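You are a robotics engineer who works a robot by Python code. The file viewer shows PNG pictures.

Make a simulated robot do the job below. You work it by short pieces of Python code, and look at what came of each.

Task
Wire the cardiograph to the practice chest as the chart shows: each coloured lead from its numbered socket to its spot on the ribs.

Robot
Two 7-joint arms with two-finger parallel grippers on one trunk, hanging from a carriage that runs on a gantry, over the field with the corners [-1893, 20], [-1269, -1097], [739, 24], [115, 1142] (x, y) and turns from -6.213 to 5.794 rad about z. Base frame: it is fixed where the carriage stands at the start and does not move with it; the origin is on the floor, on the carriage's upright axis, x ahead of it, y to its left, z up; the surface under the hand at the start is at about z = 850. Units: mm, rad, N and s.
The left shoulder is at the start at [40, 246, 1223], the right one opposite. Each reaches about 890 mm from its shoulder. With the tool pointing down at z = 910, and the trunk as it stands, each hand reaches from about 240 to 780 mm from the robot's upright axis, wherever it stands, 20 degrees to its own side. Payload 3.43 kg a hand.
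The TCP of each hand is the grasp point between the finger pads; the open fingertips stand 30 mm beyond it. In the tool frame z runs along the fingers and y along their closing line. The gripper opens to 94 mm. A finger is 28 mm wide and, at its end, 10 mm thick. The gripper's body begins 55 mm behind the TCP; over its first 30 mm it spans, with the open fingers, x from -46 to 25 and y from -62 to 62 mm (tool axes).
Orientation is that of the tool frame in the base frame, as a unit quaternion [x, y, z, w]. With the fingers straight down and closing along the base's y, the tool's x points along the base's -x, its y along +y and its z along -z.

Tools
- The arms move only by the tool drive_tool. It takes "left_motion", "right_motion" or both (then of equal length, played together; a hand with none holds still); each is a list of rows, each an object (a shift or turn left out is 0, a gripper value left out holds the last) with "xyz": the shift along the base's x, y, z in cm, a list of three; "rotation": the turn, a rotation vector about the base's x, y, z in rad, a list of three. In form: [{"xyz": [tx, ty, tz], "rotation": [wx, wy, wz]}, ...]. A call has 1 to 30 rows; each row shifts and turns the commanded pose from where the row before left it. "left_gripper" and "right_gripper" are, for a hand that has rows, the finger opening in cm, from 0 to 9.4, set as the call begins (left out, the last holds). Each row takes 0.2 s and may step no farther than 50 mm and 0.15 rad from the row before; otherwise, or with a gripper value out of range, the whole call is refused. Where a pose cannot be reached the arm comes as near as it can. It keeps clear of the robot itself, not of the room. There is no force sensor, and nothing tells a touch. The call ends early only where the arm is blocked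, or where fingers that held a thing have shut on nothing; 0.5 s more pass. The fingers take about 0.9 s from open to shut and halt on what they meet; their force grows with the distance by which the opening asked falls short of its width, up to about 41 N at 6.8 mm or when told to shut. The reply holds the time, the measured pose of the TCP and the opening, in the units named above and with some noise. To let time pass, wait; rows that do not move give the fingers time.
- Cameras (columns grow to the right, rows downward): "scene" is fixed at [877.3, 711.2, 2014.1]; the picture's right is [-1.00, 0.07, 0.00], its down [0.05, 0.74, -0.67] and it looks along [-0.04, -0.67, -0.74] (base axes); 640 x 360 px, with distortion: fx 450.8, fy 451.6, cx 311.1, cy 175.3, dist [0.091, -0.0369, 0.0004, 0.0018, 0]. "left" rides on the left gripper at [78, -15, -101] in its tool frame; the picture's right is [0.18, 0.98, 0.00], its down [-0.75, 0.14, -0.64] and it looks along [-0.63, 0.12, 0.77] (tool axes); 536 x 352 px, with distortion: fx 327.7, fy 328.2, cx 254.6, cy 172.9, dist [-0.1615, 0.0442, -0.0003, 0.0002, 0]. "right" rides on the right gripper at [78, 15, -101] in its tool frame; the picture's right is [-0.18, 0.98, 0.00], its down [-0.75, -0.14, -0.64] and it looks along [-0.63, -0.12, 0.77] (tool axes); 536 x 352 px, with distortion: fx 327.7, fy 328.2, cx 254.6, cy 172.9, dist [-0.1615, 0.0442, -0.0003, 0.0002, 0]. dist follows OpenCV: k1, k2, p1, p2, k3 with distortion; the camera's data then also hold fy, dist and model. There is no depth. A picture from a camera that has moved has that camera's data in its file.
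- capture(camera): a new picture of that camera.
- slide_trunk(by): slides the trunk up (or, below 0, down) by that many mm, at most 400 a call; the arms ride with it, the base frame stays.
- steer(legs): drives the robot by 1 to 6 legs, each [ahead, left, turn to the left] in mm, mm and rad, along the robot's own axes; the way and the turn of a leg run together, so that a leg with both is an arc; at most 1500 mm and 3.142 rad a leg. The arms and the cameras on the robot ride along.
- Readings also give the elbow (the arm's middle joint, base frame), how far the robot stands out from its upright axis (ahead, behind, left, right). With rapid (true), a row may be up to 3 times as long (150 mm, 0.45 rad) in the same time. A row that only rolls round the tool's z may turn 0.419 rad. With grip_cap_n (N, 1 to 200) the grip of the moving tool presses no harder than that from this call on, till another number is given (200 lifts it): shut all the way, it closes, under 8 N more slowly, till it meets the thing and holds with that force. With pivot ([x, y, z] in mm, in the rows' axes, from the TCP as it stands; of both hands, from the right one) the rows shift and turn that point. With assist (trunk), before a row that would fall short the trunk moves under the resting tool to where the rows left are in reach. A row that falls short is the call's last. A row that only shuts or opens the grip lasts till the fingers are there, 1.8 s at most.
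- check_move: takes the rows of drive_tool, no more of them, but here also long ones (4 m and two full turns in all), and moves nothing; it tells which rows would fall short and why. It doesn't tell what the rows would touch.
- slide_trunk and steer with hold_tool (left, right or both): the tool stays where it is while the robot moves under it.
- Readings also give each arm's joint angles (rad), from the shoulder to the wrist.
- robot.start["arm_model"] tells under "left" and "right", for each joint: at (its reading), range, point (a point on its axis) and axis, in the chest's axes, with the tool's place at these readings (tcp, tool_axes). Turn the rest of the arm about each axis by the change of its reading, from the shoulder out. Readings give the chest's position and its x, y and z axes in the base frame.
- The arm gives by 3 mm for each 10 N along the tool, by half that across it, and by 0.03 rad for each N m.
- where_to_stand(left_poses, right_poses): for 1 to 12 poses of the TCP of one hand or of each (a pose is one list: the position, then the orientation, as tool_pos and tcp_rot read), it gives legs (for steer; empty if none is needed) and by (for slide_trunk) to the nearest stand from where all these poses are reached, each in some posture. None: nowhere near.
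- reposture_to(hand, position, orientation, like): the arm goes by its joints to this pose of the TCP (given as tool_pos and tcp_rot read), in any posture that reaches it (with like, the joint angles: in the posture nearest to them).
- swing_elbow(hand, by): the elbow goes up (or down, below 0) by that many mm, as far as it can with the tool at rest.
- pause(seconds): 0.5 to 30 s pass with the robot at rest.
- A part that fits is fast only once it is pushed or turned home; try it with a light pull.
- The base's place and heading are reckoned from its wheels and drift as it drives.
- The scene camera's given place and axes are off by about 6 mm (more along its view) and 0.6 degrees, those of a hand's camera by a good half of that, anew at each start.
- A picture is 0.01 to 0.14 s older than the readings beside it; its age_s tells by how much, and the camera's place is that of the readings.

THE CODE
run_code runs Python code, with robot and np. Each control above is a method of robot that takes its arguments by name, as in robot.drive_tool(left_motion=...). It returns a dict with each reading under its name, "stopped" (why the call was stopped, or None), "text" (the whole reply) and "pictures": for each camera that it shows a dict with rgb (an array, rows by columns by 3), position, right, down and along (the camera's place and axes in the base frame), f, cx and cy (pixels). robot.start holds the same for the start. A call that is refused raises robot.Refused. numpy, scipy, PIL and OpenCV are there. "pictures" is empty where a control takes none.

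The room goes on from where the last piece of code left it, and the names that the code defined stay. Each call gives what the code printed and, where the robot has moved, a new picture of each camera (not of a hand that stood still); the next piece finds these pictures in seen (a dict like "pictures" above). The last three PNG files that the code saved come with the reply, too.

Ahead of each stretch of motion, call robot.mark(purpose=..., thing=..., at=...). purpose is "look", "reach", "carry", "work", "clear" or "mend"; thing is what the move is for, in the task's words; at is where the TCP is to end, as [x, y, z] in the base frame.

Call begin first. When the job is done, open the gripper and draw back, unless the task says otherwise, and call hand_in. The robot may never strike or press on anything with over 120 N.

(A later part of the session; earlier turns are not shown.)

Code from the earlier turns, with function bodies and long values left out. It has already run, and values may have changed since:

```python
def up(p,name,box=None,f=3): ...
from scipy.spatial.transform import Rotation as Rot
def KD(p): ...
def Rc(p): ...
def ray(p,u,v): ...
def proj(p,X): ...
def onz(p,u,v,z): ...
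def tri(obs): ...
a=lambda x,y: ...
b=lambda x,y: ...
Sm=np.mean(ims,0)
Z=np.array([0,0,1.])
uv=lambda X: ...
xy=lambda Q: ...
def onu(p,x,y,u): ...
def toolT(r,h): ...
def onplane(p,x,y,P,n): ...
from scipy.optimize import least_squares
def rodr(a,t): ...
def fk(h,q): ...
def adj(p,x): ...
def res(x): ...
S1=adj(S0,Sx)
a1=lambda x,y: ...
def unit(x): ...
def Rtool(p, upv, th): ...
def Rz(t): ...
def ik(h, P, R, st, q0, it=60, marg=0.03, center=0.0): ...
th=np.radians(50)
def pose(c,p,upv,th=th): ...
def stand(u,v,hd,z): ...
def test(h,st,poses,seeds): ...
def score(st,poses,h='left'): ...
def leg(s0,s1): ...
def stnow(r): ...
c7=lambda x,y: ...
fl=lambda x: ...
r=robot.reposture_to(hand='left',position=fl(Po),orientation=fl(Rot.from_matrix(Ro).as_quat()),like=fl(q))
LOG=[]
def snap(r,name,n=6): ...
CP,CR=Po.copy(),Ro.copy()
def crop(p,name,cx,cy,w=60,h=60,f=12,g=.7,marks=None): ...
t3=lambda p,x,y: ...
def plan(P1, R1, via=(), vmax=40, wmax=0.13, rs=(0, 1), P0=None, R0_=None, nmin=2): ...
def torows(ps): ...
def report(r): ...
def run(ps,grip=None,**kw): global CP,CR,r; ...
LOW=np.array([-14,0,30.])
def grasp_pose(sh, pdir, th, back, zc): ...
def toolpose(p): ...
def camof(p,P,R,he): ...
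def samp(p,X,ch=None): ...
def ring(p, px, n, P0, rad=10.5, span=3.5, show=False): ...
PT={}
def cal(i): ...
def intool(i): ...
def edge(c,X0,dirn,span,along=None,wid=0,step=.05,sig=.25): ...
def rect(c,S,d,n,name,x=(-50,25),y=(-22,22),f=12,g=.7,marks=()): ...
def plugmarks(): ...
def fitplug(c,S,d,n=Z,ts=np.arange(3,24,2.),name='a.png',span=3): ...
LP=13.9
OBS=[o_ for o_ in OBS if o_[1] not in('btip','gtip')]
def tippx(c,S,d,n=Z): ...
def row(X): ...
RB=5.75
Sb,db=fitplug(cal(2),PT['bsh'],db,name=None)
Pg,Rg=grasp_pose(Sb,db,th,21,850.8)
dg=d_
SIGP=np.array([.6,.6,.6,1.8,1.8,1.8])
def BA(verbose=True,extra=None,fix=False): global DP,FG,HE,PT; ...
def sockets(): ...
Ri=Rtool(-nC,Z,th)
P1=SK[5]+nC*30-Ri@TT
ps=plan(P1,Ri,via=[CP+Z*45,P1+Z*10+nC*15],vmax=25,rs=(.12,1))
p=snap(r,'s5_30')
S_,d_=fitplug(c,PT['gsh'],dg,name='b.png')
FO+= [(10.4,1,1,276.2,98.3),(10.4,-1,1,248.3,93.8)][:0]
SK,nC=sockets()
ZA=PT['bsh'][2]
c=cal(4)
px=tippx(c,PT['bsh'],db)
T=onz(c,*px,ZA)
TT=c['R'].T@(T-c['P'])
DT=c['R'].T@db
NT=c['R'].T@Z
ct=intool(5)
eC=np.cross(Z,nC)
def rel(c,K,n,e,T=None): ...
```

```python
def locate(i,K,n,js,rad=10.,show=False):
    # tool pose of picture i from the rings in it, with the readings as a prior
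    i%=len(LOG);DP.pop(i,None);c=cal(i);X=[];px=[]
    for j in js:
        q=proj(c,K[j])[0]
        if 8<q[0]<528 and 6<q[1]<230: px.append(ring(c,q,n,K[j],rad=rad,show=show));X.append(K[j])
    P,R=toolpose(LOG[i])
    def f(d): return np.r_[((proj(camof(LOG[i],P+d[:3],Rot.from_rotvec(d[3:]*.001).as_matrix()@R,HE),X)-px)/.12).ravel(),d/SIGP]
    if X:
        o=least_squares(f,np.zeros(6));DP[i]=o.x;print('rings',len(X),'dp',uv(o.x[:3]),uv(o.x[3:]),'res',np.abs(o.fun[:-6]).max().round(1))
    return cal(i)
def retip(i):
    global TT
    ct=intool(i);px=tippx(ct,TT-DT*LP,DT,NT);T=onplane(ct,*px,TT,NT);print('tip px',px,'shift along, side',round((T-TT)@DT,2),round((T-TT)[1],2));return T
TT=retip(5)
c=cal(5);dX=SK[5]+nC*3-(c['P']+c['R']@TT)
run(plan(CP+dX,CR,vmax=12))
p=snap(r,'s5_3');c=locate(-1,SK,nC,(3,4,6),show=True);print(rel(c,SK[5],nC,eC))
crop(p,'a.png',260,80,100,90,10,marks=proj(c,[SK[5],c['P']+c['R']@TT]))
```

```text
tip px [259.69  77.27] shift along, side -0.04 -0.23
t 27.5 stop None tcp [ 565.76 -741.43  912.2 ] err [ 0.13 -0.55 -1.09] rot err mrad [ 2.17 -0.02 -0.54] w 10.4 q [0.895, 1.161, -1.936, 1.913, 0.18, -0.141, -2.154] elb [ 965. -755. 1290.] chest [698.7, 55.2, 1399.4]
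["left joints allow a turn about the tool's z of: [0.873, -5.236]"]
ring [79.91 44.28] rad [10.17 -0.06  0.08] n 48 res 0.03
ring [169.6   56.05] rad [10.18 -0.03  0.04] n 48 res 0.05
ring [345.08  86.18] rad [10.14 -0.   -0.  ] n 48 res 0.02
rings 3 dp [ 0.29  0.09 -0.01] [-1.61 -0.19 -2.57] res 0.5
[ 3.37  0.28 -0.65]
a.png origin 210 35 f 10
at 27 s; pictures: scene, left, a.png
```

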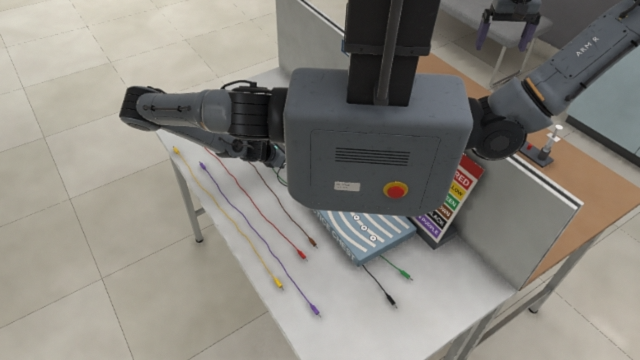

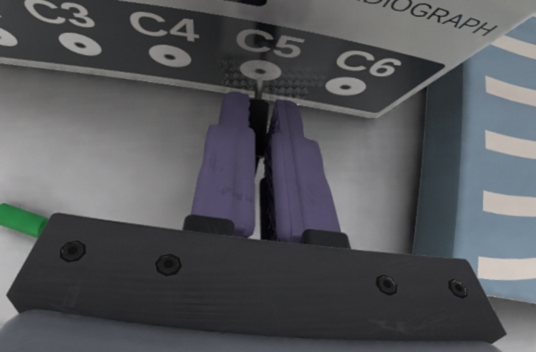

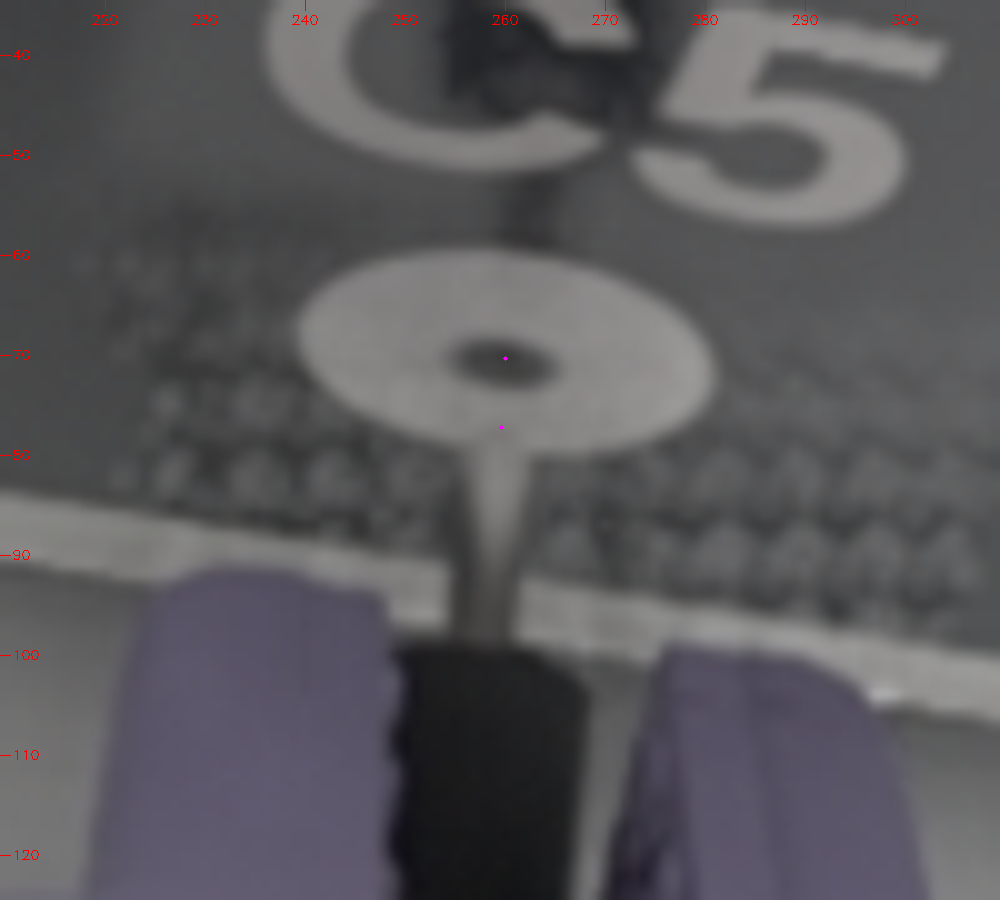

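```python
e_=rel(c,SK[5],nC,eC)
robot.mark(purpose='work',thing='black lead into cardiograph socket C5',at=fl(SK[5]-nC*LP-Ri@TT))
d0=-e_[1]*eC-e_[2]*Z
run([(CP+d0-nC*1.5,CR),(CP+d0-nC*4,CR),(CP+d0-nC*6.5,CR),(CP+d0-nC*8.5,CR)])
p=snap(r,'s5_-5');c=locate(-1,SK,nC,(3,4,6));print(rel(c,SK[5],nC,eC))
crop(p,'a.png',260,100,100,90,10,marks=proj(c,[SK[5],c['P']+c['R']@TT]))
```

```text
t 28.6 stop None tcp [ 558.21 -740.99  913.5 ] err [ 1.04  0.82 -0.44] rot err mrad [ 0.01 -1.4   0.51] w 10.4 q [0.901, 1.147, -1.927, 1.909, 0.169, -0.154, -2.145] elb [ 961. -759. 1287.] chest [699.0, 55.2, 1399.4]
["left joints allow a turn about the tool's z of: [0.873, -5.236]"]
rings 3 dp [ 0.72 -0.23  0.63] [-1.05  0.02 -2.22] res 0.4
[-3.43 -0.2   0.45]
a.png origin 210 55 f 10
at 29 s; pictures: scene, left, a.png
```

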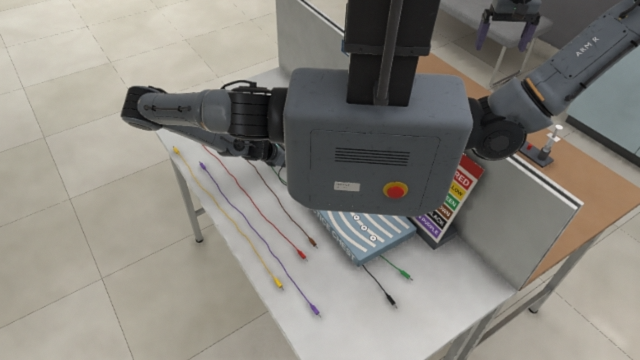

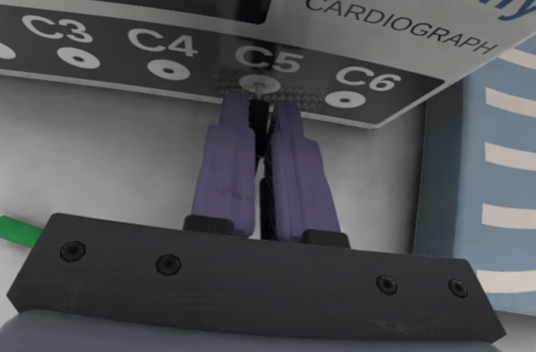

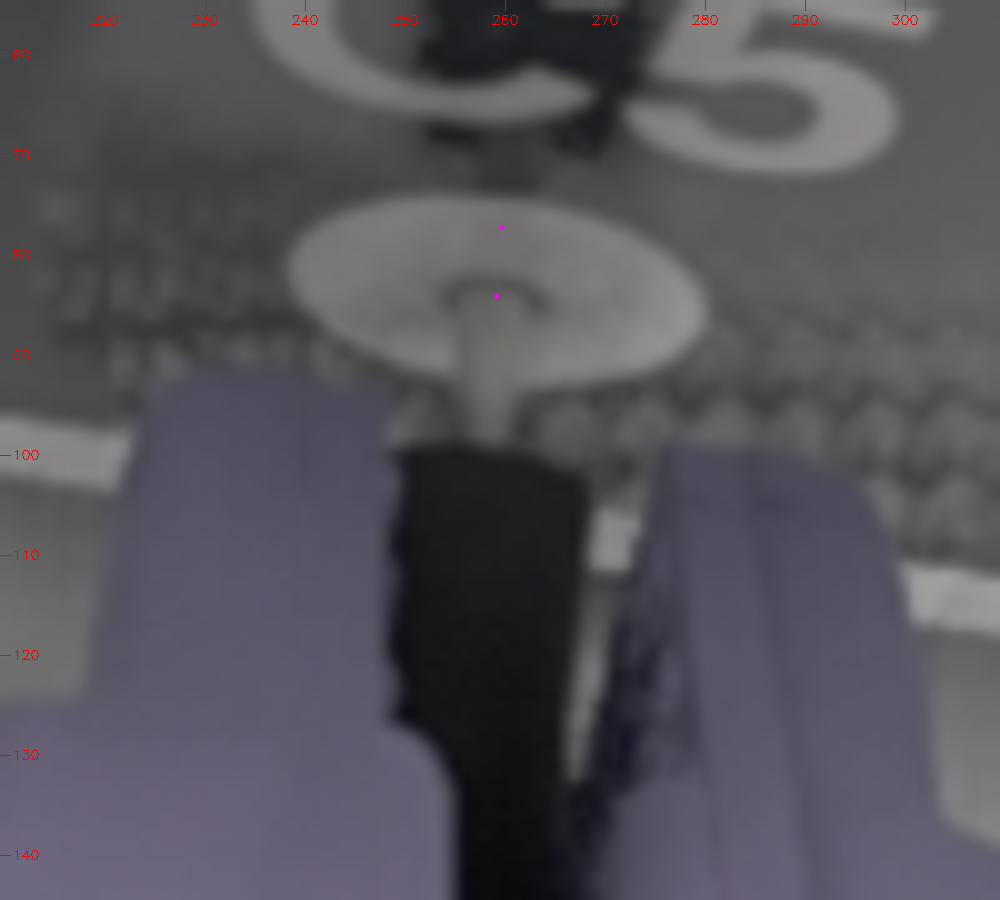

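```python
def line(d,n): 
    return [(CP+d*(k+1)/n,CR) for k in range(n)]
run(line(-nC*13.5,4))
p=snap(r,'s5_home');c=locate(-1,SK,nC,(2,3,4,6));print(rel(c,SK[5],nC,eC))
crop(p,'a.png',260,110,100,110,9,marks=proj(c,[SK[5],c['P']+c['R']@TT]))
```

```text
t 29.8 stop None tcp [ 548.34 -742.47  913.5 ] err [ 4.63  0.39 -0.44] rot err mrad [ 1.26 -8.11  1.65] w 10.4 q [0.908, 1.121, -1.916, 1.899, 0.148, -0.171, -2.128] elb [ 953. -761. 1282.] chest [700.2, 55.4, 1399.8]
["left joints allow a turn about the tool's z of: [0.873, -5.236]"]
rings 3 dp [ 1.72 -0.15  0.62] [-0.79 -0.23 -1.14] res 0.4
[-13.18  -0.47   0.04]
a.png origin 210 55 f 9
at 30 s; pictures: scene, left, a.png
```

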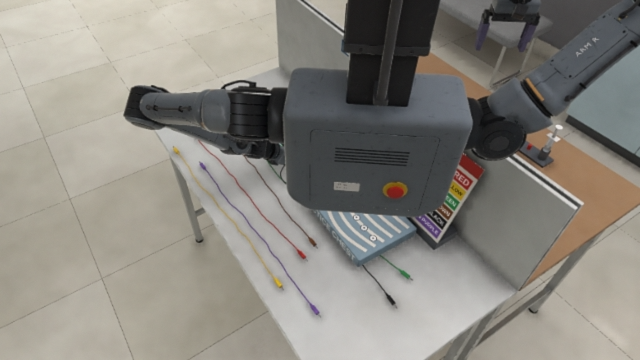

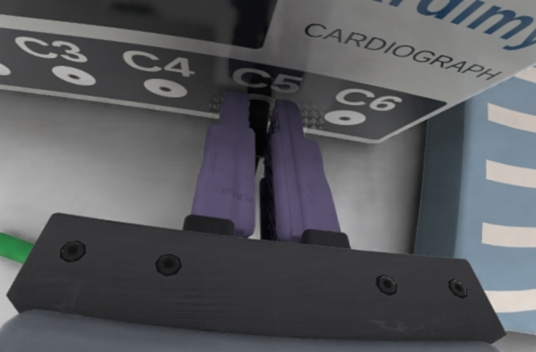

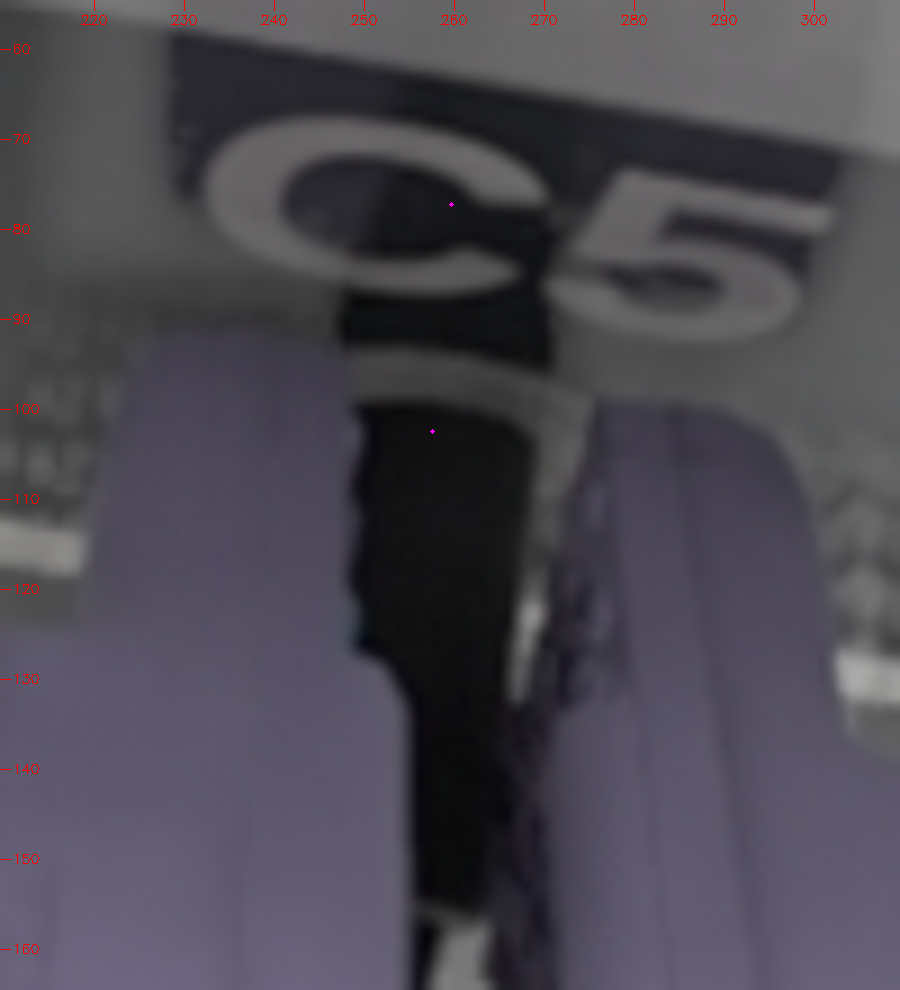

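```python
run(line(-nC*2.5,1))
p=snap(r,'s5_home2');c=locate(-1,SK,nC,(2,3,4,6));print(rel(c,SK[5],nC,eC))
crop(p,'a.png',260,110,100,110,6,marks=proj(c,[SK[5],c['P']+c['R']@TT]))
```

```text
t 30.2 stop None tcp [ 548.2  -742.51  913.5 ] err [ 6.98  0.55 -0.44] rot err mrad [  2.46 -11.09   0.56] w 10.4 q [0.909, 1.119, -1.915, 1.899, 0.147, -0.173, -2.126] elb [ 955. -759. 1285.] chest [700.7, 55.6, 1399.8]
["left joints allow a turn about the tool's z of: [0.873, -5.236]"]
rings 3 dp [ 1.25 -0.31  0.68] [-1.1  -0.14 -1.25] res 0.3
[-13.65  -0.5    0.02]
a.png origin 210 55 f 6
at 30 s; pictures: scene, a.png
```

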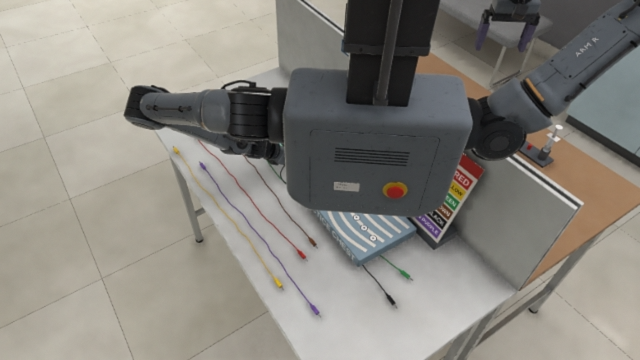

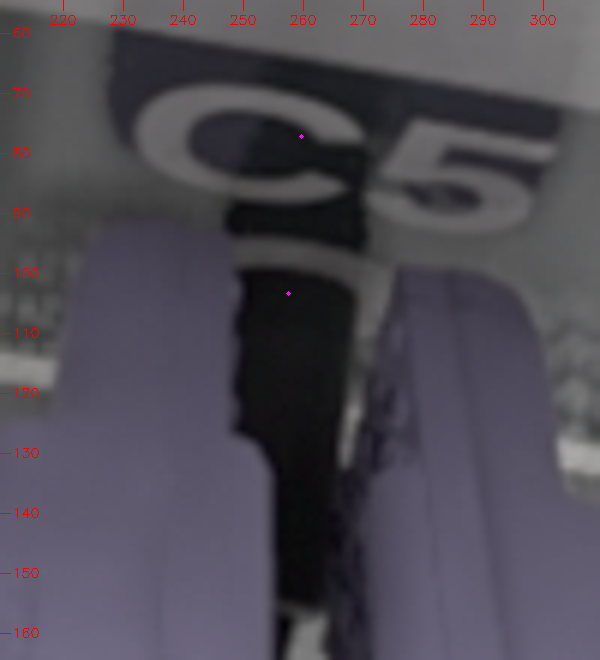

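```python
run(line(nC*9.3,3))
p=snap(r,'s5_pull');c=locate(-1,SK,nC,(2,3,4,6));print(rel(c,SK[5],nC,eC))
crop(p,'a.png',260,110,100,110,6,marks=proj(c,[SK[5],c['P']+c['R']@TT]))
def shoulder(i):
    ct=intool(i);S=TT-DT*LP;e=np.cross(DT,NT)
    return np.array([edge(ct,S+e*y+NT*np.sqrt(RB**2-y*y),DT,1.6)[0] for y in(-4,-3,3,4)])
for i in range(4,len(LOG)): print(LOG[i]['name'],shoulder(i))
```

```text
t 31.1 stop None tcp [ 548.39 -742.38  913.3 ] err [-2.1  -0.05 -0.64] rot err mrad [-0.38 -3.18  0.76] w 10.4 q [0.902, 1.126, -1.916, 1.901, 0.155, -0.166, -2.133] elb [ 956. -760. 1286.] chest [699.2, 55.4, 1398.9]
["left joints allow a turn about the tool's z of: [0.873, -5.236]"]
rings 3 dp [ 0.78 -0.43  0.4 ] [-0.96 -0.11 -1.12] res 0.3
[-13.64  -0.47   0.08]
a.png origin 210 55 f 6
blackheld [-0.07 -0.14 -0.09 -0.07]
s5_30 [-0.09 -0.17 -0.06 -0.06]
s5_3 [0.9  0.6  0.62 0.9 ]
s5_-5 [-0.08 -0.17  0.1   0.27]
s5_home [-1.21 -0.14  0.05  0.21]
s5_home2 [-1.23 -0.14  0.08  0.19]
s5_pull [-1.21 -0.14  0.05  0.23]
at 31 s; pictures: scene, a.png
```

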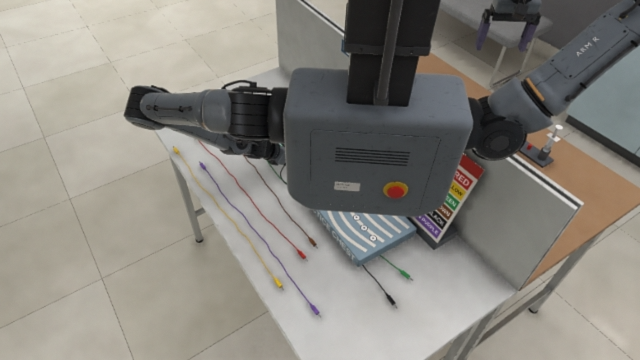

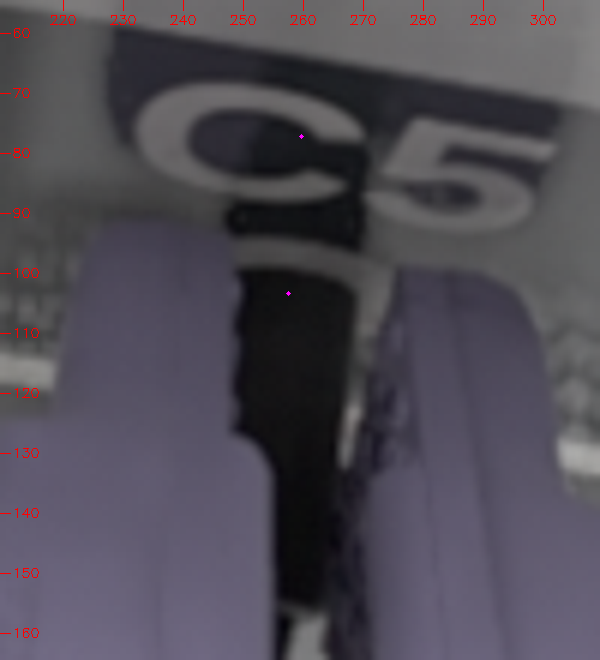

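```python
OPEN=24
def release(thing):
    robot.mark(purpose='clear',thing=thing,at=fl(CP))
    run([(CP,CR)],OPEN)
release('black lead in socket C5')
p=snap(r,'s5_rel');crop(p,'b.png',260,140,160,180,5)
Pg,Rg=grasp_pose(PT['gsh'],dg,th,21,ZA-5.5)
robot.mark(purpose='reach',thing='green lead, cardiograph-end plug',at=fl(Pg))
ps=plan(Pg+Z*16,Rg,via=[CP+Z*50+nC*15,Pg+Z*85],vmax=28,rs=(.18,.92))
print(robot.check_move(left_motion=torows(ps))['text'],len(ps))
run(ps)
p=snap(r,'green16');c=locate(-1,SK,nC,(1,2,3));S_,d_=fitplug(c,PT['gsh'],dg,name=None);up(p,'a.png',None,2)
```

```text
t 31.8 stop None tcp [ 549.78 -742.36  913.5 ] err [-0.71 -0.02 -0.44] rot err mrad [-0.38 -3.18  0.76] w 24.5 q [0.901, 1.127, -1.916, 1.901, 0.157, -0.166, -2.135] elb [ 958. -759. 1287.] chest [699.4, 55.6, 1399.0]
["left joints allow a turn about the tool's z of: [0.873, -5.236]"]
b.png origin 180 50 f 5
every row is in reach 14
t 35.1 stop None tcp [ 612.23 -831.74  897.1 ] err [-0.67 -0.33 -0.43] rot err mrad [-1.15  3.72  2.32] w 24.5 q [0.649, 0.88, -1.754, 1.803, 0.833, -1.299, -1.758] elb [ 909. -736. 1206.] chest [699.4, 55.6, 1399.1]
["left joints allow a turn about the tool's z of: [3.665, -5.934]"]
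rings 3 dp [ 0.69 -0.04 -0.32] [-0.34 -0.32  0.94] res 1.1
S [ 611.7  -866.32  857.01] d [-0.053, -0.999, 0.0] width 13.01 n 6 sh [-0.41 -0.26  0.24  0.43] tip 13.05
at 35 s; pictures: scene, left, b.png, a.png
```

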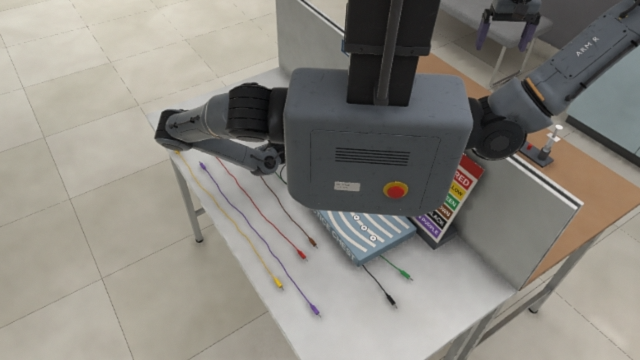

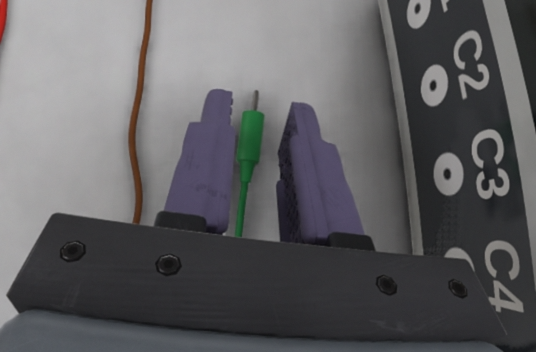

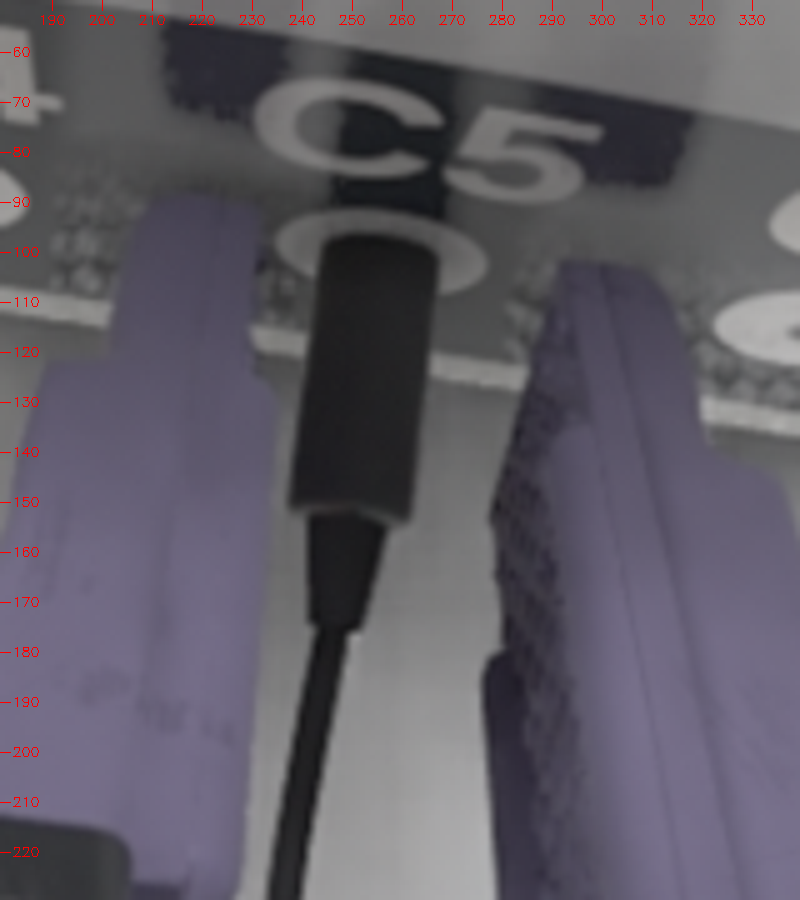

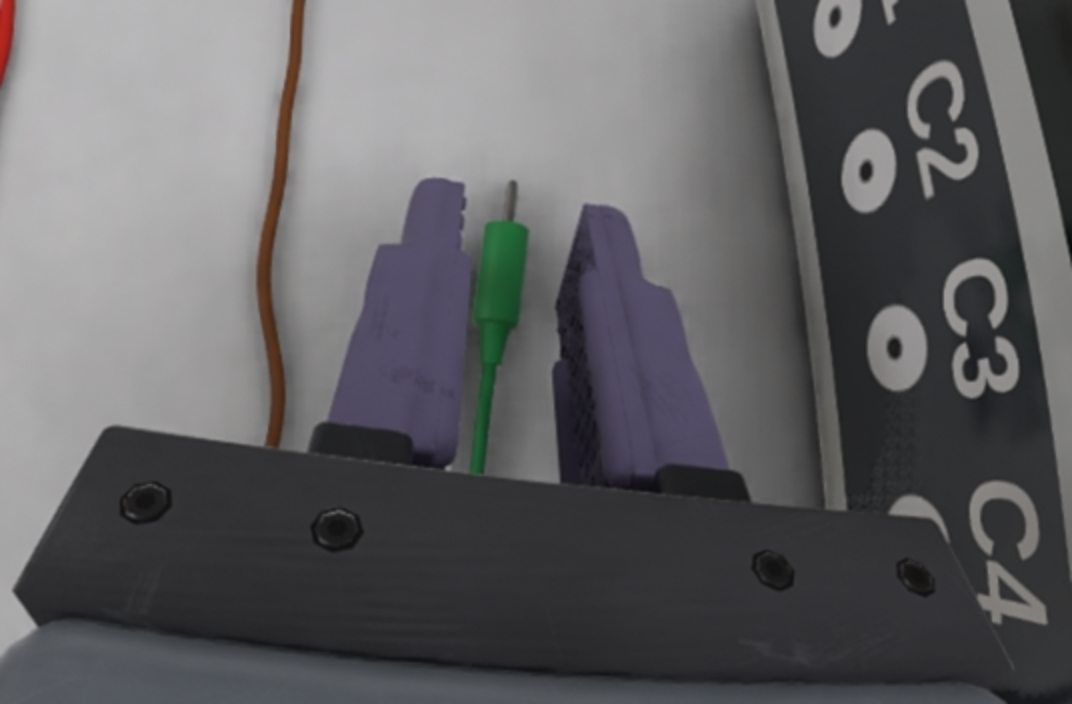

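```python
def fitplug1(c,S,d,n=Z,name='a.png',span=2.0):
    # by the free side of the body and by the pin only (a finger may stand next to the other side)
    S=np.array(S,float);d=unit(d);ts=np.arange(2,24,1.5)
    for it in range(4):
        e=np.cross(d,n)
        E=np.array([edge(c,S-d*t+e*RB,e,span,d,.7)[0] for t in ts])
        k=np.polyfit(-ts,E,1);S=S+e*k[1];d=unit(d+e*k[0]);e=np.cross(d,n)
        v=unit(c['position']-S);nn=unit(v-d*(v@d));ee=np.cross(d,nn)
        sh=[edge(c,S+ee*y+nn*np.sqrt(RB**2-y*y)*(1 if v@d<0 else -1),d,span+1)[0] for y in(-3.2,3,3.6,4.2)]
        S=S+d*np.median(sh);span=max(1.2,span*.6)
    T=onplane(c,*tippx(c,S,d,n),S,n)
    print('S',uv(S),'d',uv(d).round(3).tolist(),'fit',np.std(E).round(2),'tip along, side',((T-S)@d).round(2),((T-S)@e).round(2))
    if name: rect(c,S,d,n,name,marks=plugmarks(),f=8)
    return S,d
def grip(name,S,d,K=None,js=()):
    global TT,DT,NT
    run([(CP,CR)],0)
    p=snap(r,name);c=locate(-1,K,nC,js) if K else cal(-1)
    dd=unit(np.cross(c['R'][:,1],Z));dd*=np.sign(dd@d)
    S=np.array(S);S=S-c['R'][:,1]*((S-c['P'])@c['R'][:,1]+.3);S[2]=ZA
    for it in range(2):
        px=tippx(c,S,dd);T=onz(c,*px,ZA);S=T-dd*LP
    TT=c['R'].T@(T-c['P']);DT=c['R'].T@dd;NT=c['R'].T@Z
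    print('tip px',px,'TT',TT,'ahead of / above low corner',((TT-LOW)@DT).round(2),((TT-LOW)@NT).round(2))
    assert 9<r['left_width']<11.5
    return p
S_,d_=fitplug1(c,PT['gsh'],dg,name=None)
assert np.linalg.norm(S_-PT['gsh'])<2
Pg,Rg=grasp_pose(S_,d_,th,21,ZA-5.7)
run(plan(Pg,Rg,vmax=10))
p=grip('greenheld',S_,d_,SK,(2,3))
Ri=Rtool(-nC,Z,th)
robot.mark(purpose='carry',thing='green lead to cardiograph socket C3',at=fl(SK[3]-nC*LP-Ri@TT))
P1=SK[3]+nC*9-Ri@TT
ps=plan(P1,Ri,via=[CP+Z*50,P1+Z*6+nC*45],vmax=25,rs=(.1,.9))
run(ps)
p=snap(r,'s3_9');c=locate(-1,SK,nC,(1,2,3,4));T_=retip(-1);print(rel(c,SK[3],nC,eC))
crop(p,'a.png',260,80,100,90,8,marks=proj(c,[SK[3],c['P']+c['R']@TT]))
```

```text
S [ 610.02 -866.35  857.01] d [-0.088, -0.996, 0.0] fit 0.05 tip along, side 13.98 0.19
t 35.9 stop None tcp [ 612.34 -831.34  881.  ] err [-0.78  0.17 -0.33] rot err mrad [-1.16  3.72 -2.34] w 24.5 q [0.62, 0.859, -1.735, 1.754, 0.805, -1.269, -1.73] elb [ 903. -732. 1200.] chest [699.3, 55.6, 1399.1]
["left joints allow a turn about the tool's z of: [3.665, -5.76]"]
t 36.6 stop None tcp [ 612.38 -831.48  880.9 ] err [-0.74  0.03 -0.43] rot err mrad [-1.16  3.72 -2.34] w 10.1 q [0.62, 0.859, -1.735, 1.754, 0.805, -1.269, -1.728] elb [ 903. -732. 1200.] chest [699.4, 55.6, 1399.1]
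["left joints allow a turn about the tool's z of: [3.665, -5.76]"]
rings 2 dp [ 0.41 -0.55 -0.67] [ 0.45 -0.48  0.63] res 0.2
tip px [261.58  77.18] TT [12.86  0.47 52.08] ahead of / above low corner 34.17 6.39
t 39.8 stop None tcp [ 577.77 -828.65  913.5 ] err [-1.12  1.12 -0.75] rot err mrad [ 5.71 -0.8  -3.23] w 10.1 q [0.904, 1.175, -1.812, 1.707, 0.049, 0.077, -2.094] elb [ 967. -756. 1297.] chest [698.4, 54.7, 1402.3]
["left joints allow a turn about the tool's z of: [1.047, -5.236]"]
rings 4 dp [ 0.87 -0.41  0.17] [-3.26 -0.34  0.54] res 1.6
tip px [260.71  76.5 ] shift along, side 0.28 -0.47
[ 9.22  1.31 -0.72]
a.png origin 210 35 f 8
at 40 s; pictures: scene, left, a.png
```

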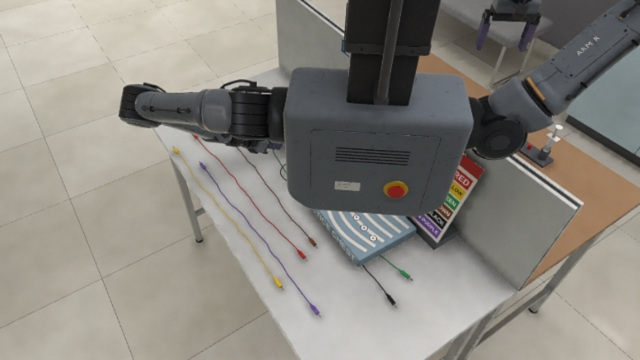

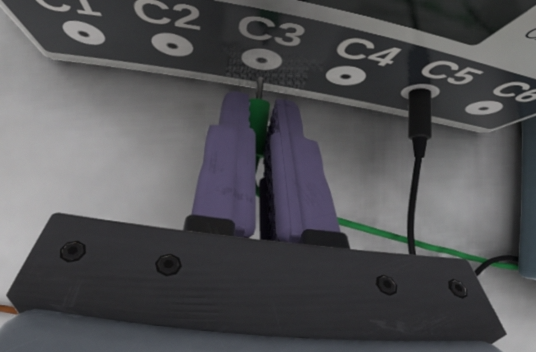

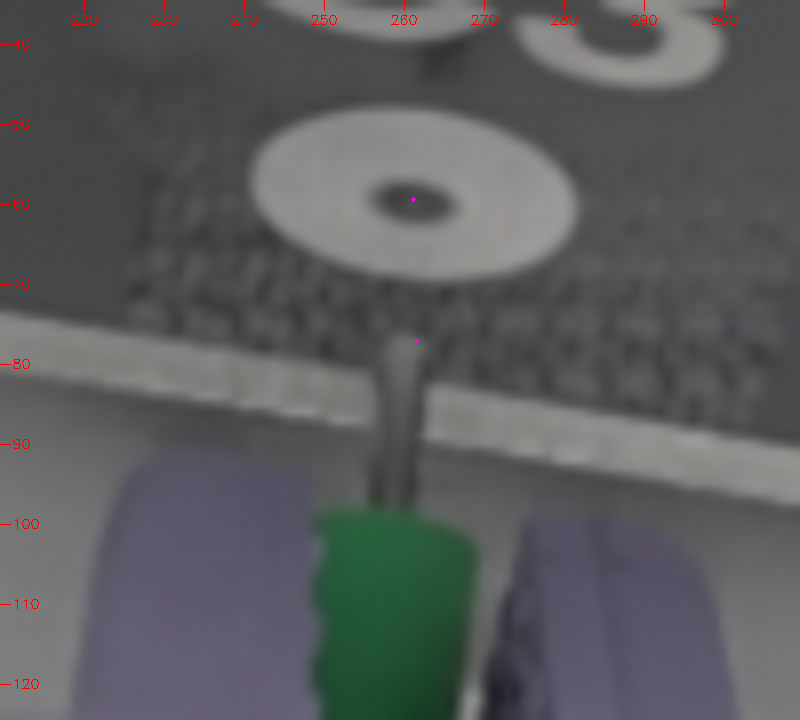

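```python
TT=onplane(intool(-1),260.3,76.7,TT,NT)
def enter(j,thing,js,depth=5):
    global c,p
    e_=rel(cal(-1),SK[j],nC,eC);print('before',e_)
    robot.mark(purpose='work',thing=thing,at=fl(SK[j]-nC*LP-CR@TT))
    d0=-e_[1]*eC-e_[2]*Z;L=e_[0]+depth
    run([(CP+d0-nC*L*f,CR) for f in (.3,.58,.8,1)])
    p=snap(r,'s%d_in'%j);c=locate(-1,SK,nC,js);e_=rel(c,SK[j],nC,eC);print('entered',e_,'shoulder',shoulder(-1))
    crop(p,'a.png',260,100,100,90,7,marks=proj(c,[SK[j]]));return e_
def home(j,js,over=7):
    global c,p
    e_=rel(cal(-1),SK[j],nC,eC);lag=(cal(-1)['P']-CP)@nC
    run(line(-nC*(13.7+e_[0]+over-lag),4))
    p=snap(r,'s%d_home'%j);c=locate(-1,SK,nC,js);e_=rel(c,SK[j],nC,eC);lag=(c['P']-CP)@nC;print('home',e_,'lag',lag,'shoulder',shoulder(-1))
    crop(p,'b.png',260,110,100,110,6,marks=proj(c,[SK[j]]));return e_,lag
def pull(j,js):
    global c,p
    lag=(cal(-1)['P']-CP)@nC
    run(line(nC*(lag+1.3),2))
    p=snap(r,'s%d_pull'%j);c=locate(-1,SK,nC,js);e_=rel(c,SK[j],nC,eC);print('pulled',e_,'lag',(c['P']-CP)@nC,'shoulder',shoulder(-1))
    crop(p,'c.png',260,110,100,110,6,marks=proj(c,[SK[j]]));return e_
e_=enter(3,'green lead into cardiograph socket C3',(1,2,4))
if e_[0]<-2.3 and abs(np.median(shoulder(-1)))<.7:
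    e_,lag=home(3,(1,2,4),over=8.5)
```

```text
before [ 9.08  0.65 -0.72]
t 41.0 stop None tcp [ 569.44 -828.58  912.3 ] err [ 4.54  2.93 -2.67] rot err mrad [ 7.92 -3.14 -2.06] w 10.1 q [0.911, 1.152, -1.803, 1.7, 0.033, 0.059, -2.084] elb [ 961. -760. 1295.] chest [700.5, 55.9, 1400.9]
["left joints allow a turn about the tool's z of: [1.047, -6.109]"]
rings 3 dp [0.37 0.01 0.91] [-3.11  0.07 -0.17] res 1.8
entered [-0.8   0.94 -0.6 ] shoulder [-0.35 -0.45 -0.27 -0.14]
a.png origin 210 55 f 7
at 41 s; pictures: scene, left, a.png
```

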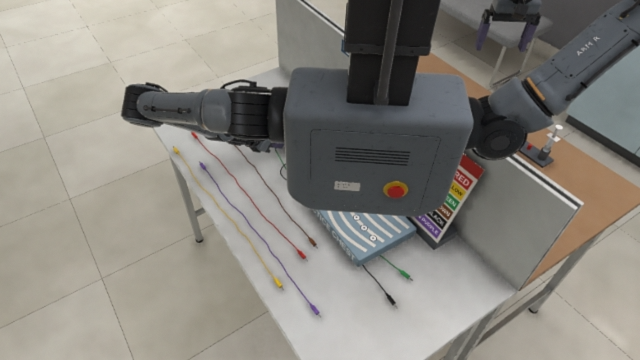

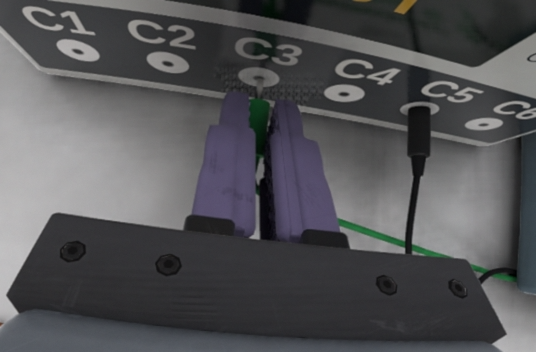

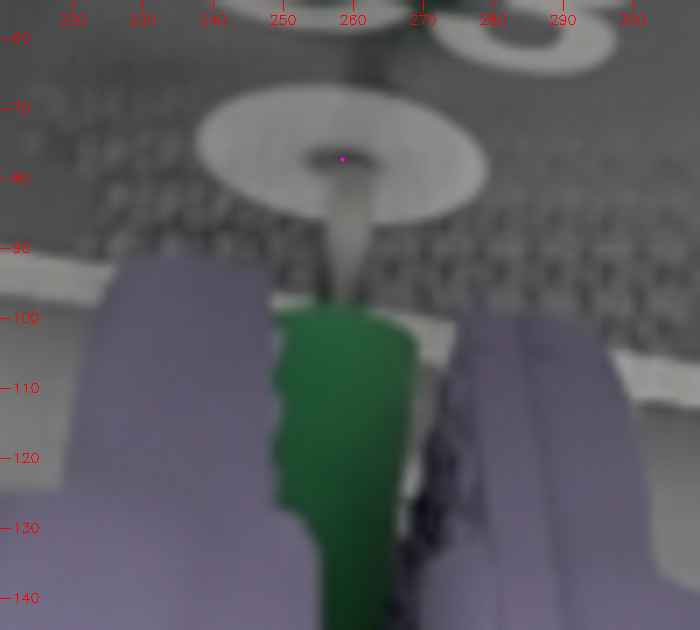

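```python
def scene(n=6): 
    q=dict(S1);q['rgb']=np.mean([robot.capture(camera='scene')['pictures']['scene']['rgb'].astype(float) for i in range(n)],0);return q
sc=scene()
up(np.concatenate([Sm[220:330,330:440],sc['rgb'][220:330,330:440]],1),'a.png',None,7)
nm={p_['name']:i for i,p_ in enumerate(LOG)}
g=lambda A,e=.6:255*(np.clip(A,0,255)/255)**e
up(g(LOG[nm['s5_30']]['rgb']),'b.png',(340,140,536,275),8)
up(np.concatenate([g(LOG[nm['s3_9']]['rgb'])[150:310,230:],g(LOG[nm['s3_in']]['rgb'])[150:310,230:]],0),'c.png',None,5)
```

```text
at 41 s; pictures: a.png, b.png, c.png
```

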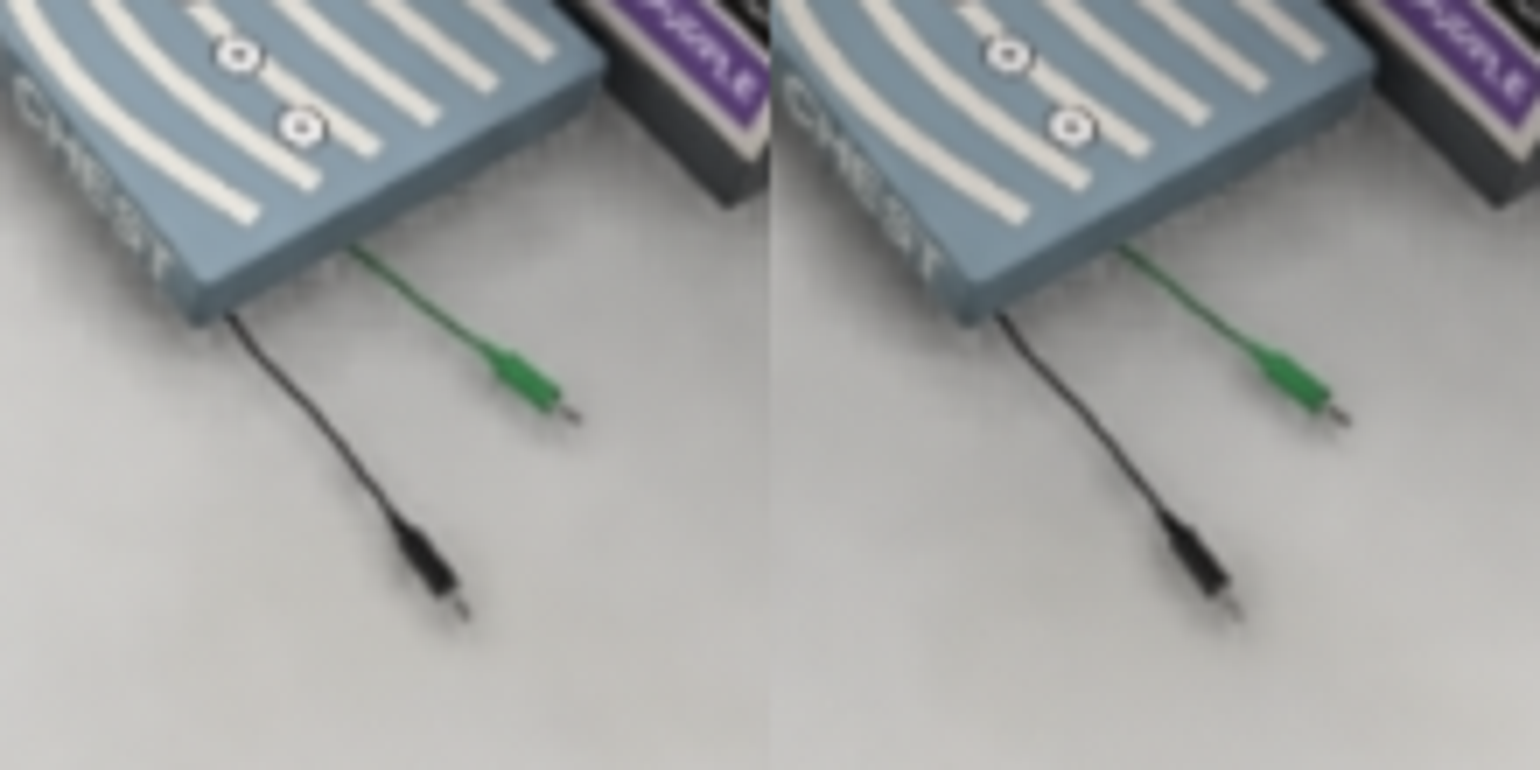

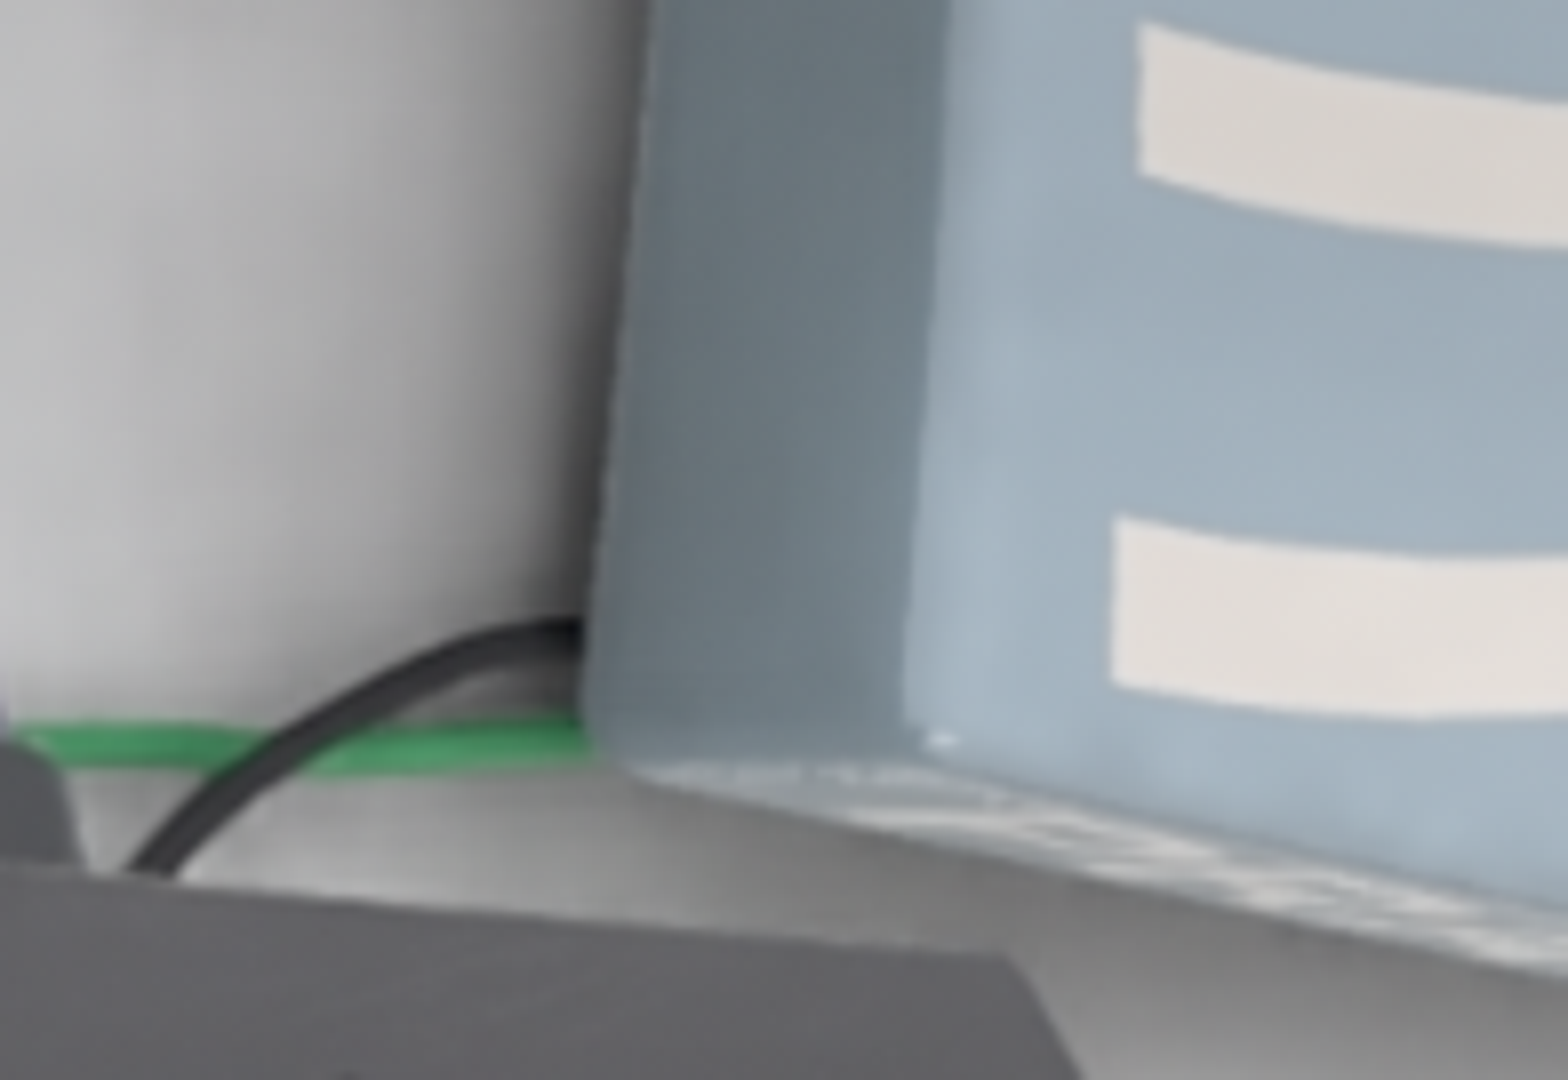

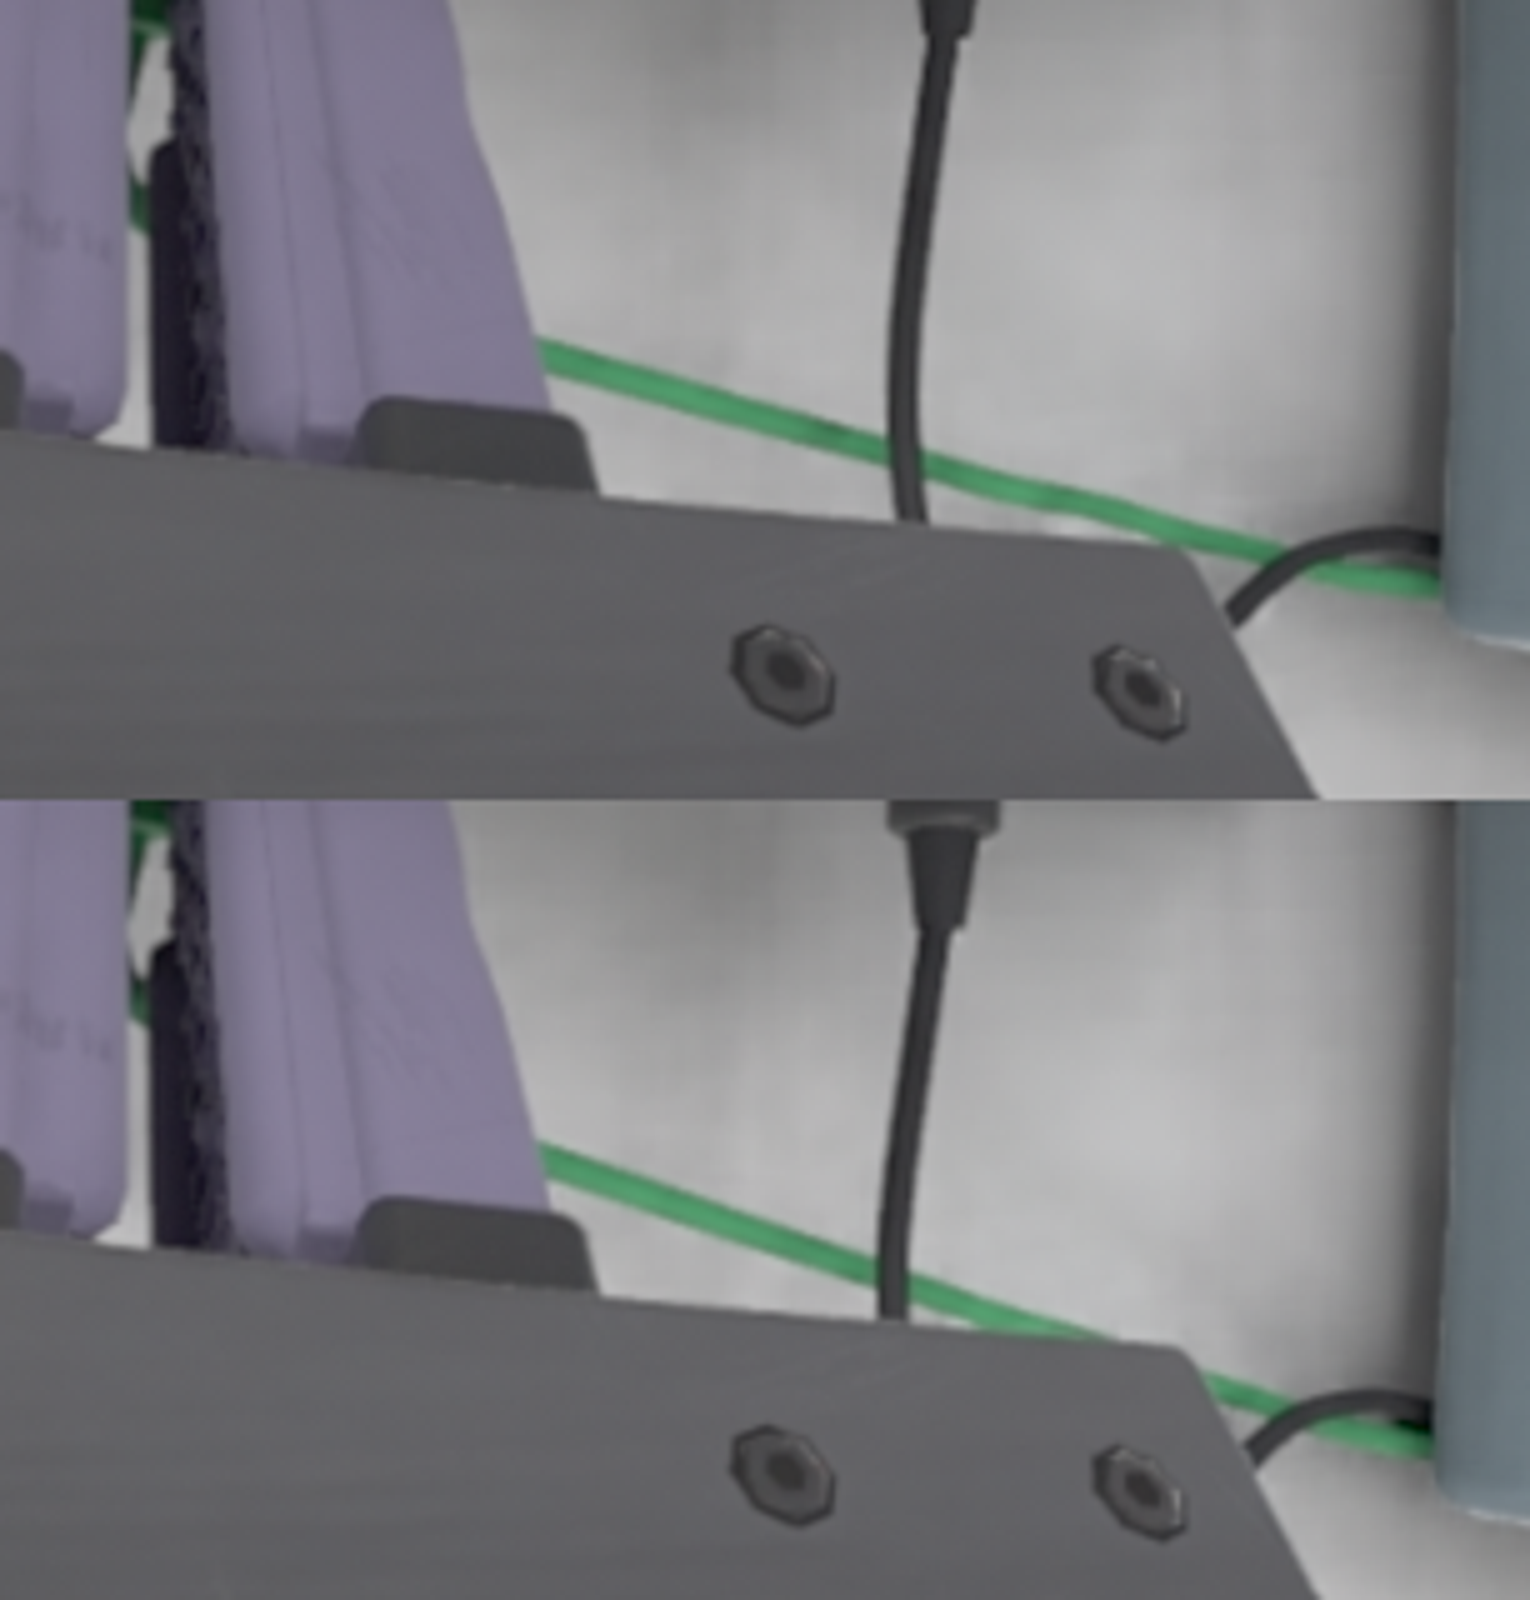

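```python
robot.mark(purpose='mend',thing='green lead, pin re-centred on socket C3',at=fl(CP+nC*6.5))
run([(CP+nC*4.5,CR),(CP+nC*6.5-eC*.6+Z*.4,CR)])
p=snap(r,'s3_back');c=locate(-1,SK,nC,(1,2,4,6));print(rel(c,SK[3],nC,eC),shoulder(-1),uv(c['P']-CP))
crop(p,'a.png',260,90,70,70,12,marks=proj(c,[SK[3],c['P']+c['R']@TT]))
for k in ('greenheld','s3_9','s3_in'): print(k,shoulder(nm[k]),uv(cal(nm[k])['P']-LOG[nm[k]]['cmd'][0]))
up(g(p['rgb']),'b.png',(230,100,536,320),5)
```

```text
t 41.7 stop None tcp [ 571.83 -828.2   913.2 ] err [ 0.41  3.41 -2.17] rot err mrad [ 6.54 -0.98 -1.5 ] w 10.1 q [0.908, 1.159, -1.803, 1.7, 0.037, 0.07, -2.087] elb [ 960. -756. 1296.] chest [698.2, 56.0, 1401.6]
["left joints allow a turn about the tool's z of: [1.047, -6.109]"]
rings 4 dp [ 0.48 -0.28  0.23] [-3.49 -0.27 -0.29] res 1.8
[ 1.57  0.39 -0.5 ] [-0.27 -0.22 -0.02 -0.01] [ 0.09  2.17 -1.57]
a.png origin 225 55 f 12
greenheld [-0.2  -0.21 -0.04 -0.05] [-0.53 -0.86 -0.7 ]
s3_9 [-0.17 -0.2  -0.07  0.07] [ 0.11  1.24 -0.7 ]
s3_in [-0.35 -0.45 -0.27 -0.14] [ 4.16  2.5  -1.16]
at 42 s; pictures: scene, a.png, b.png
```

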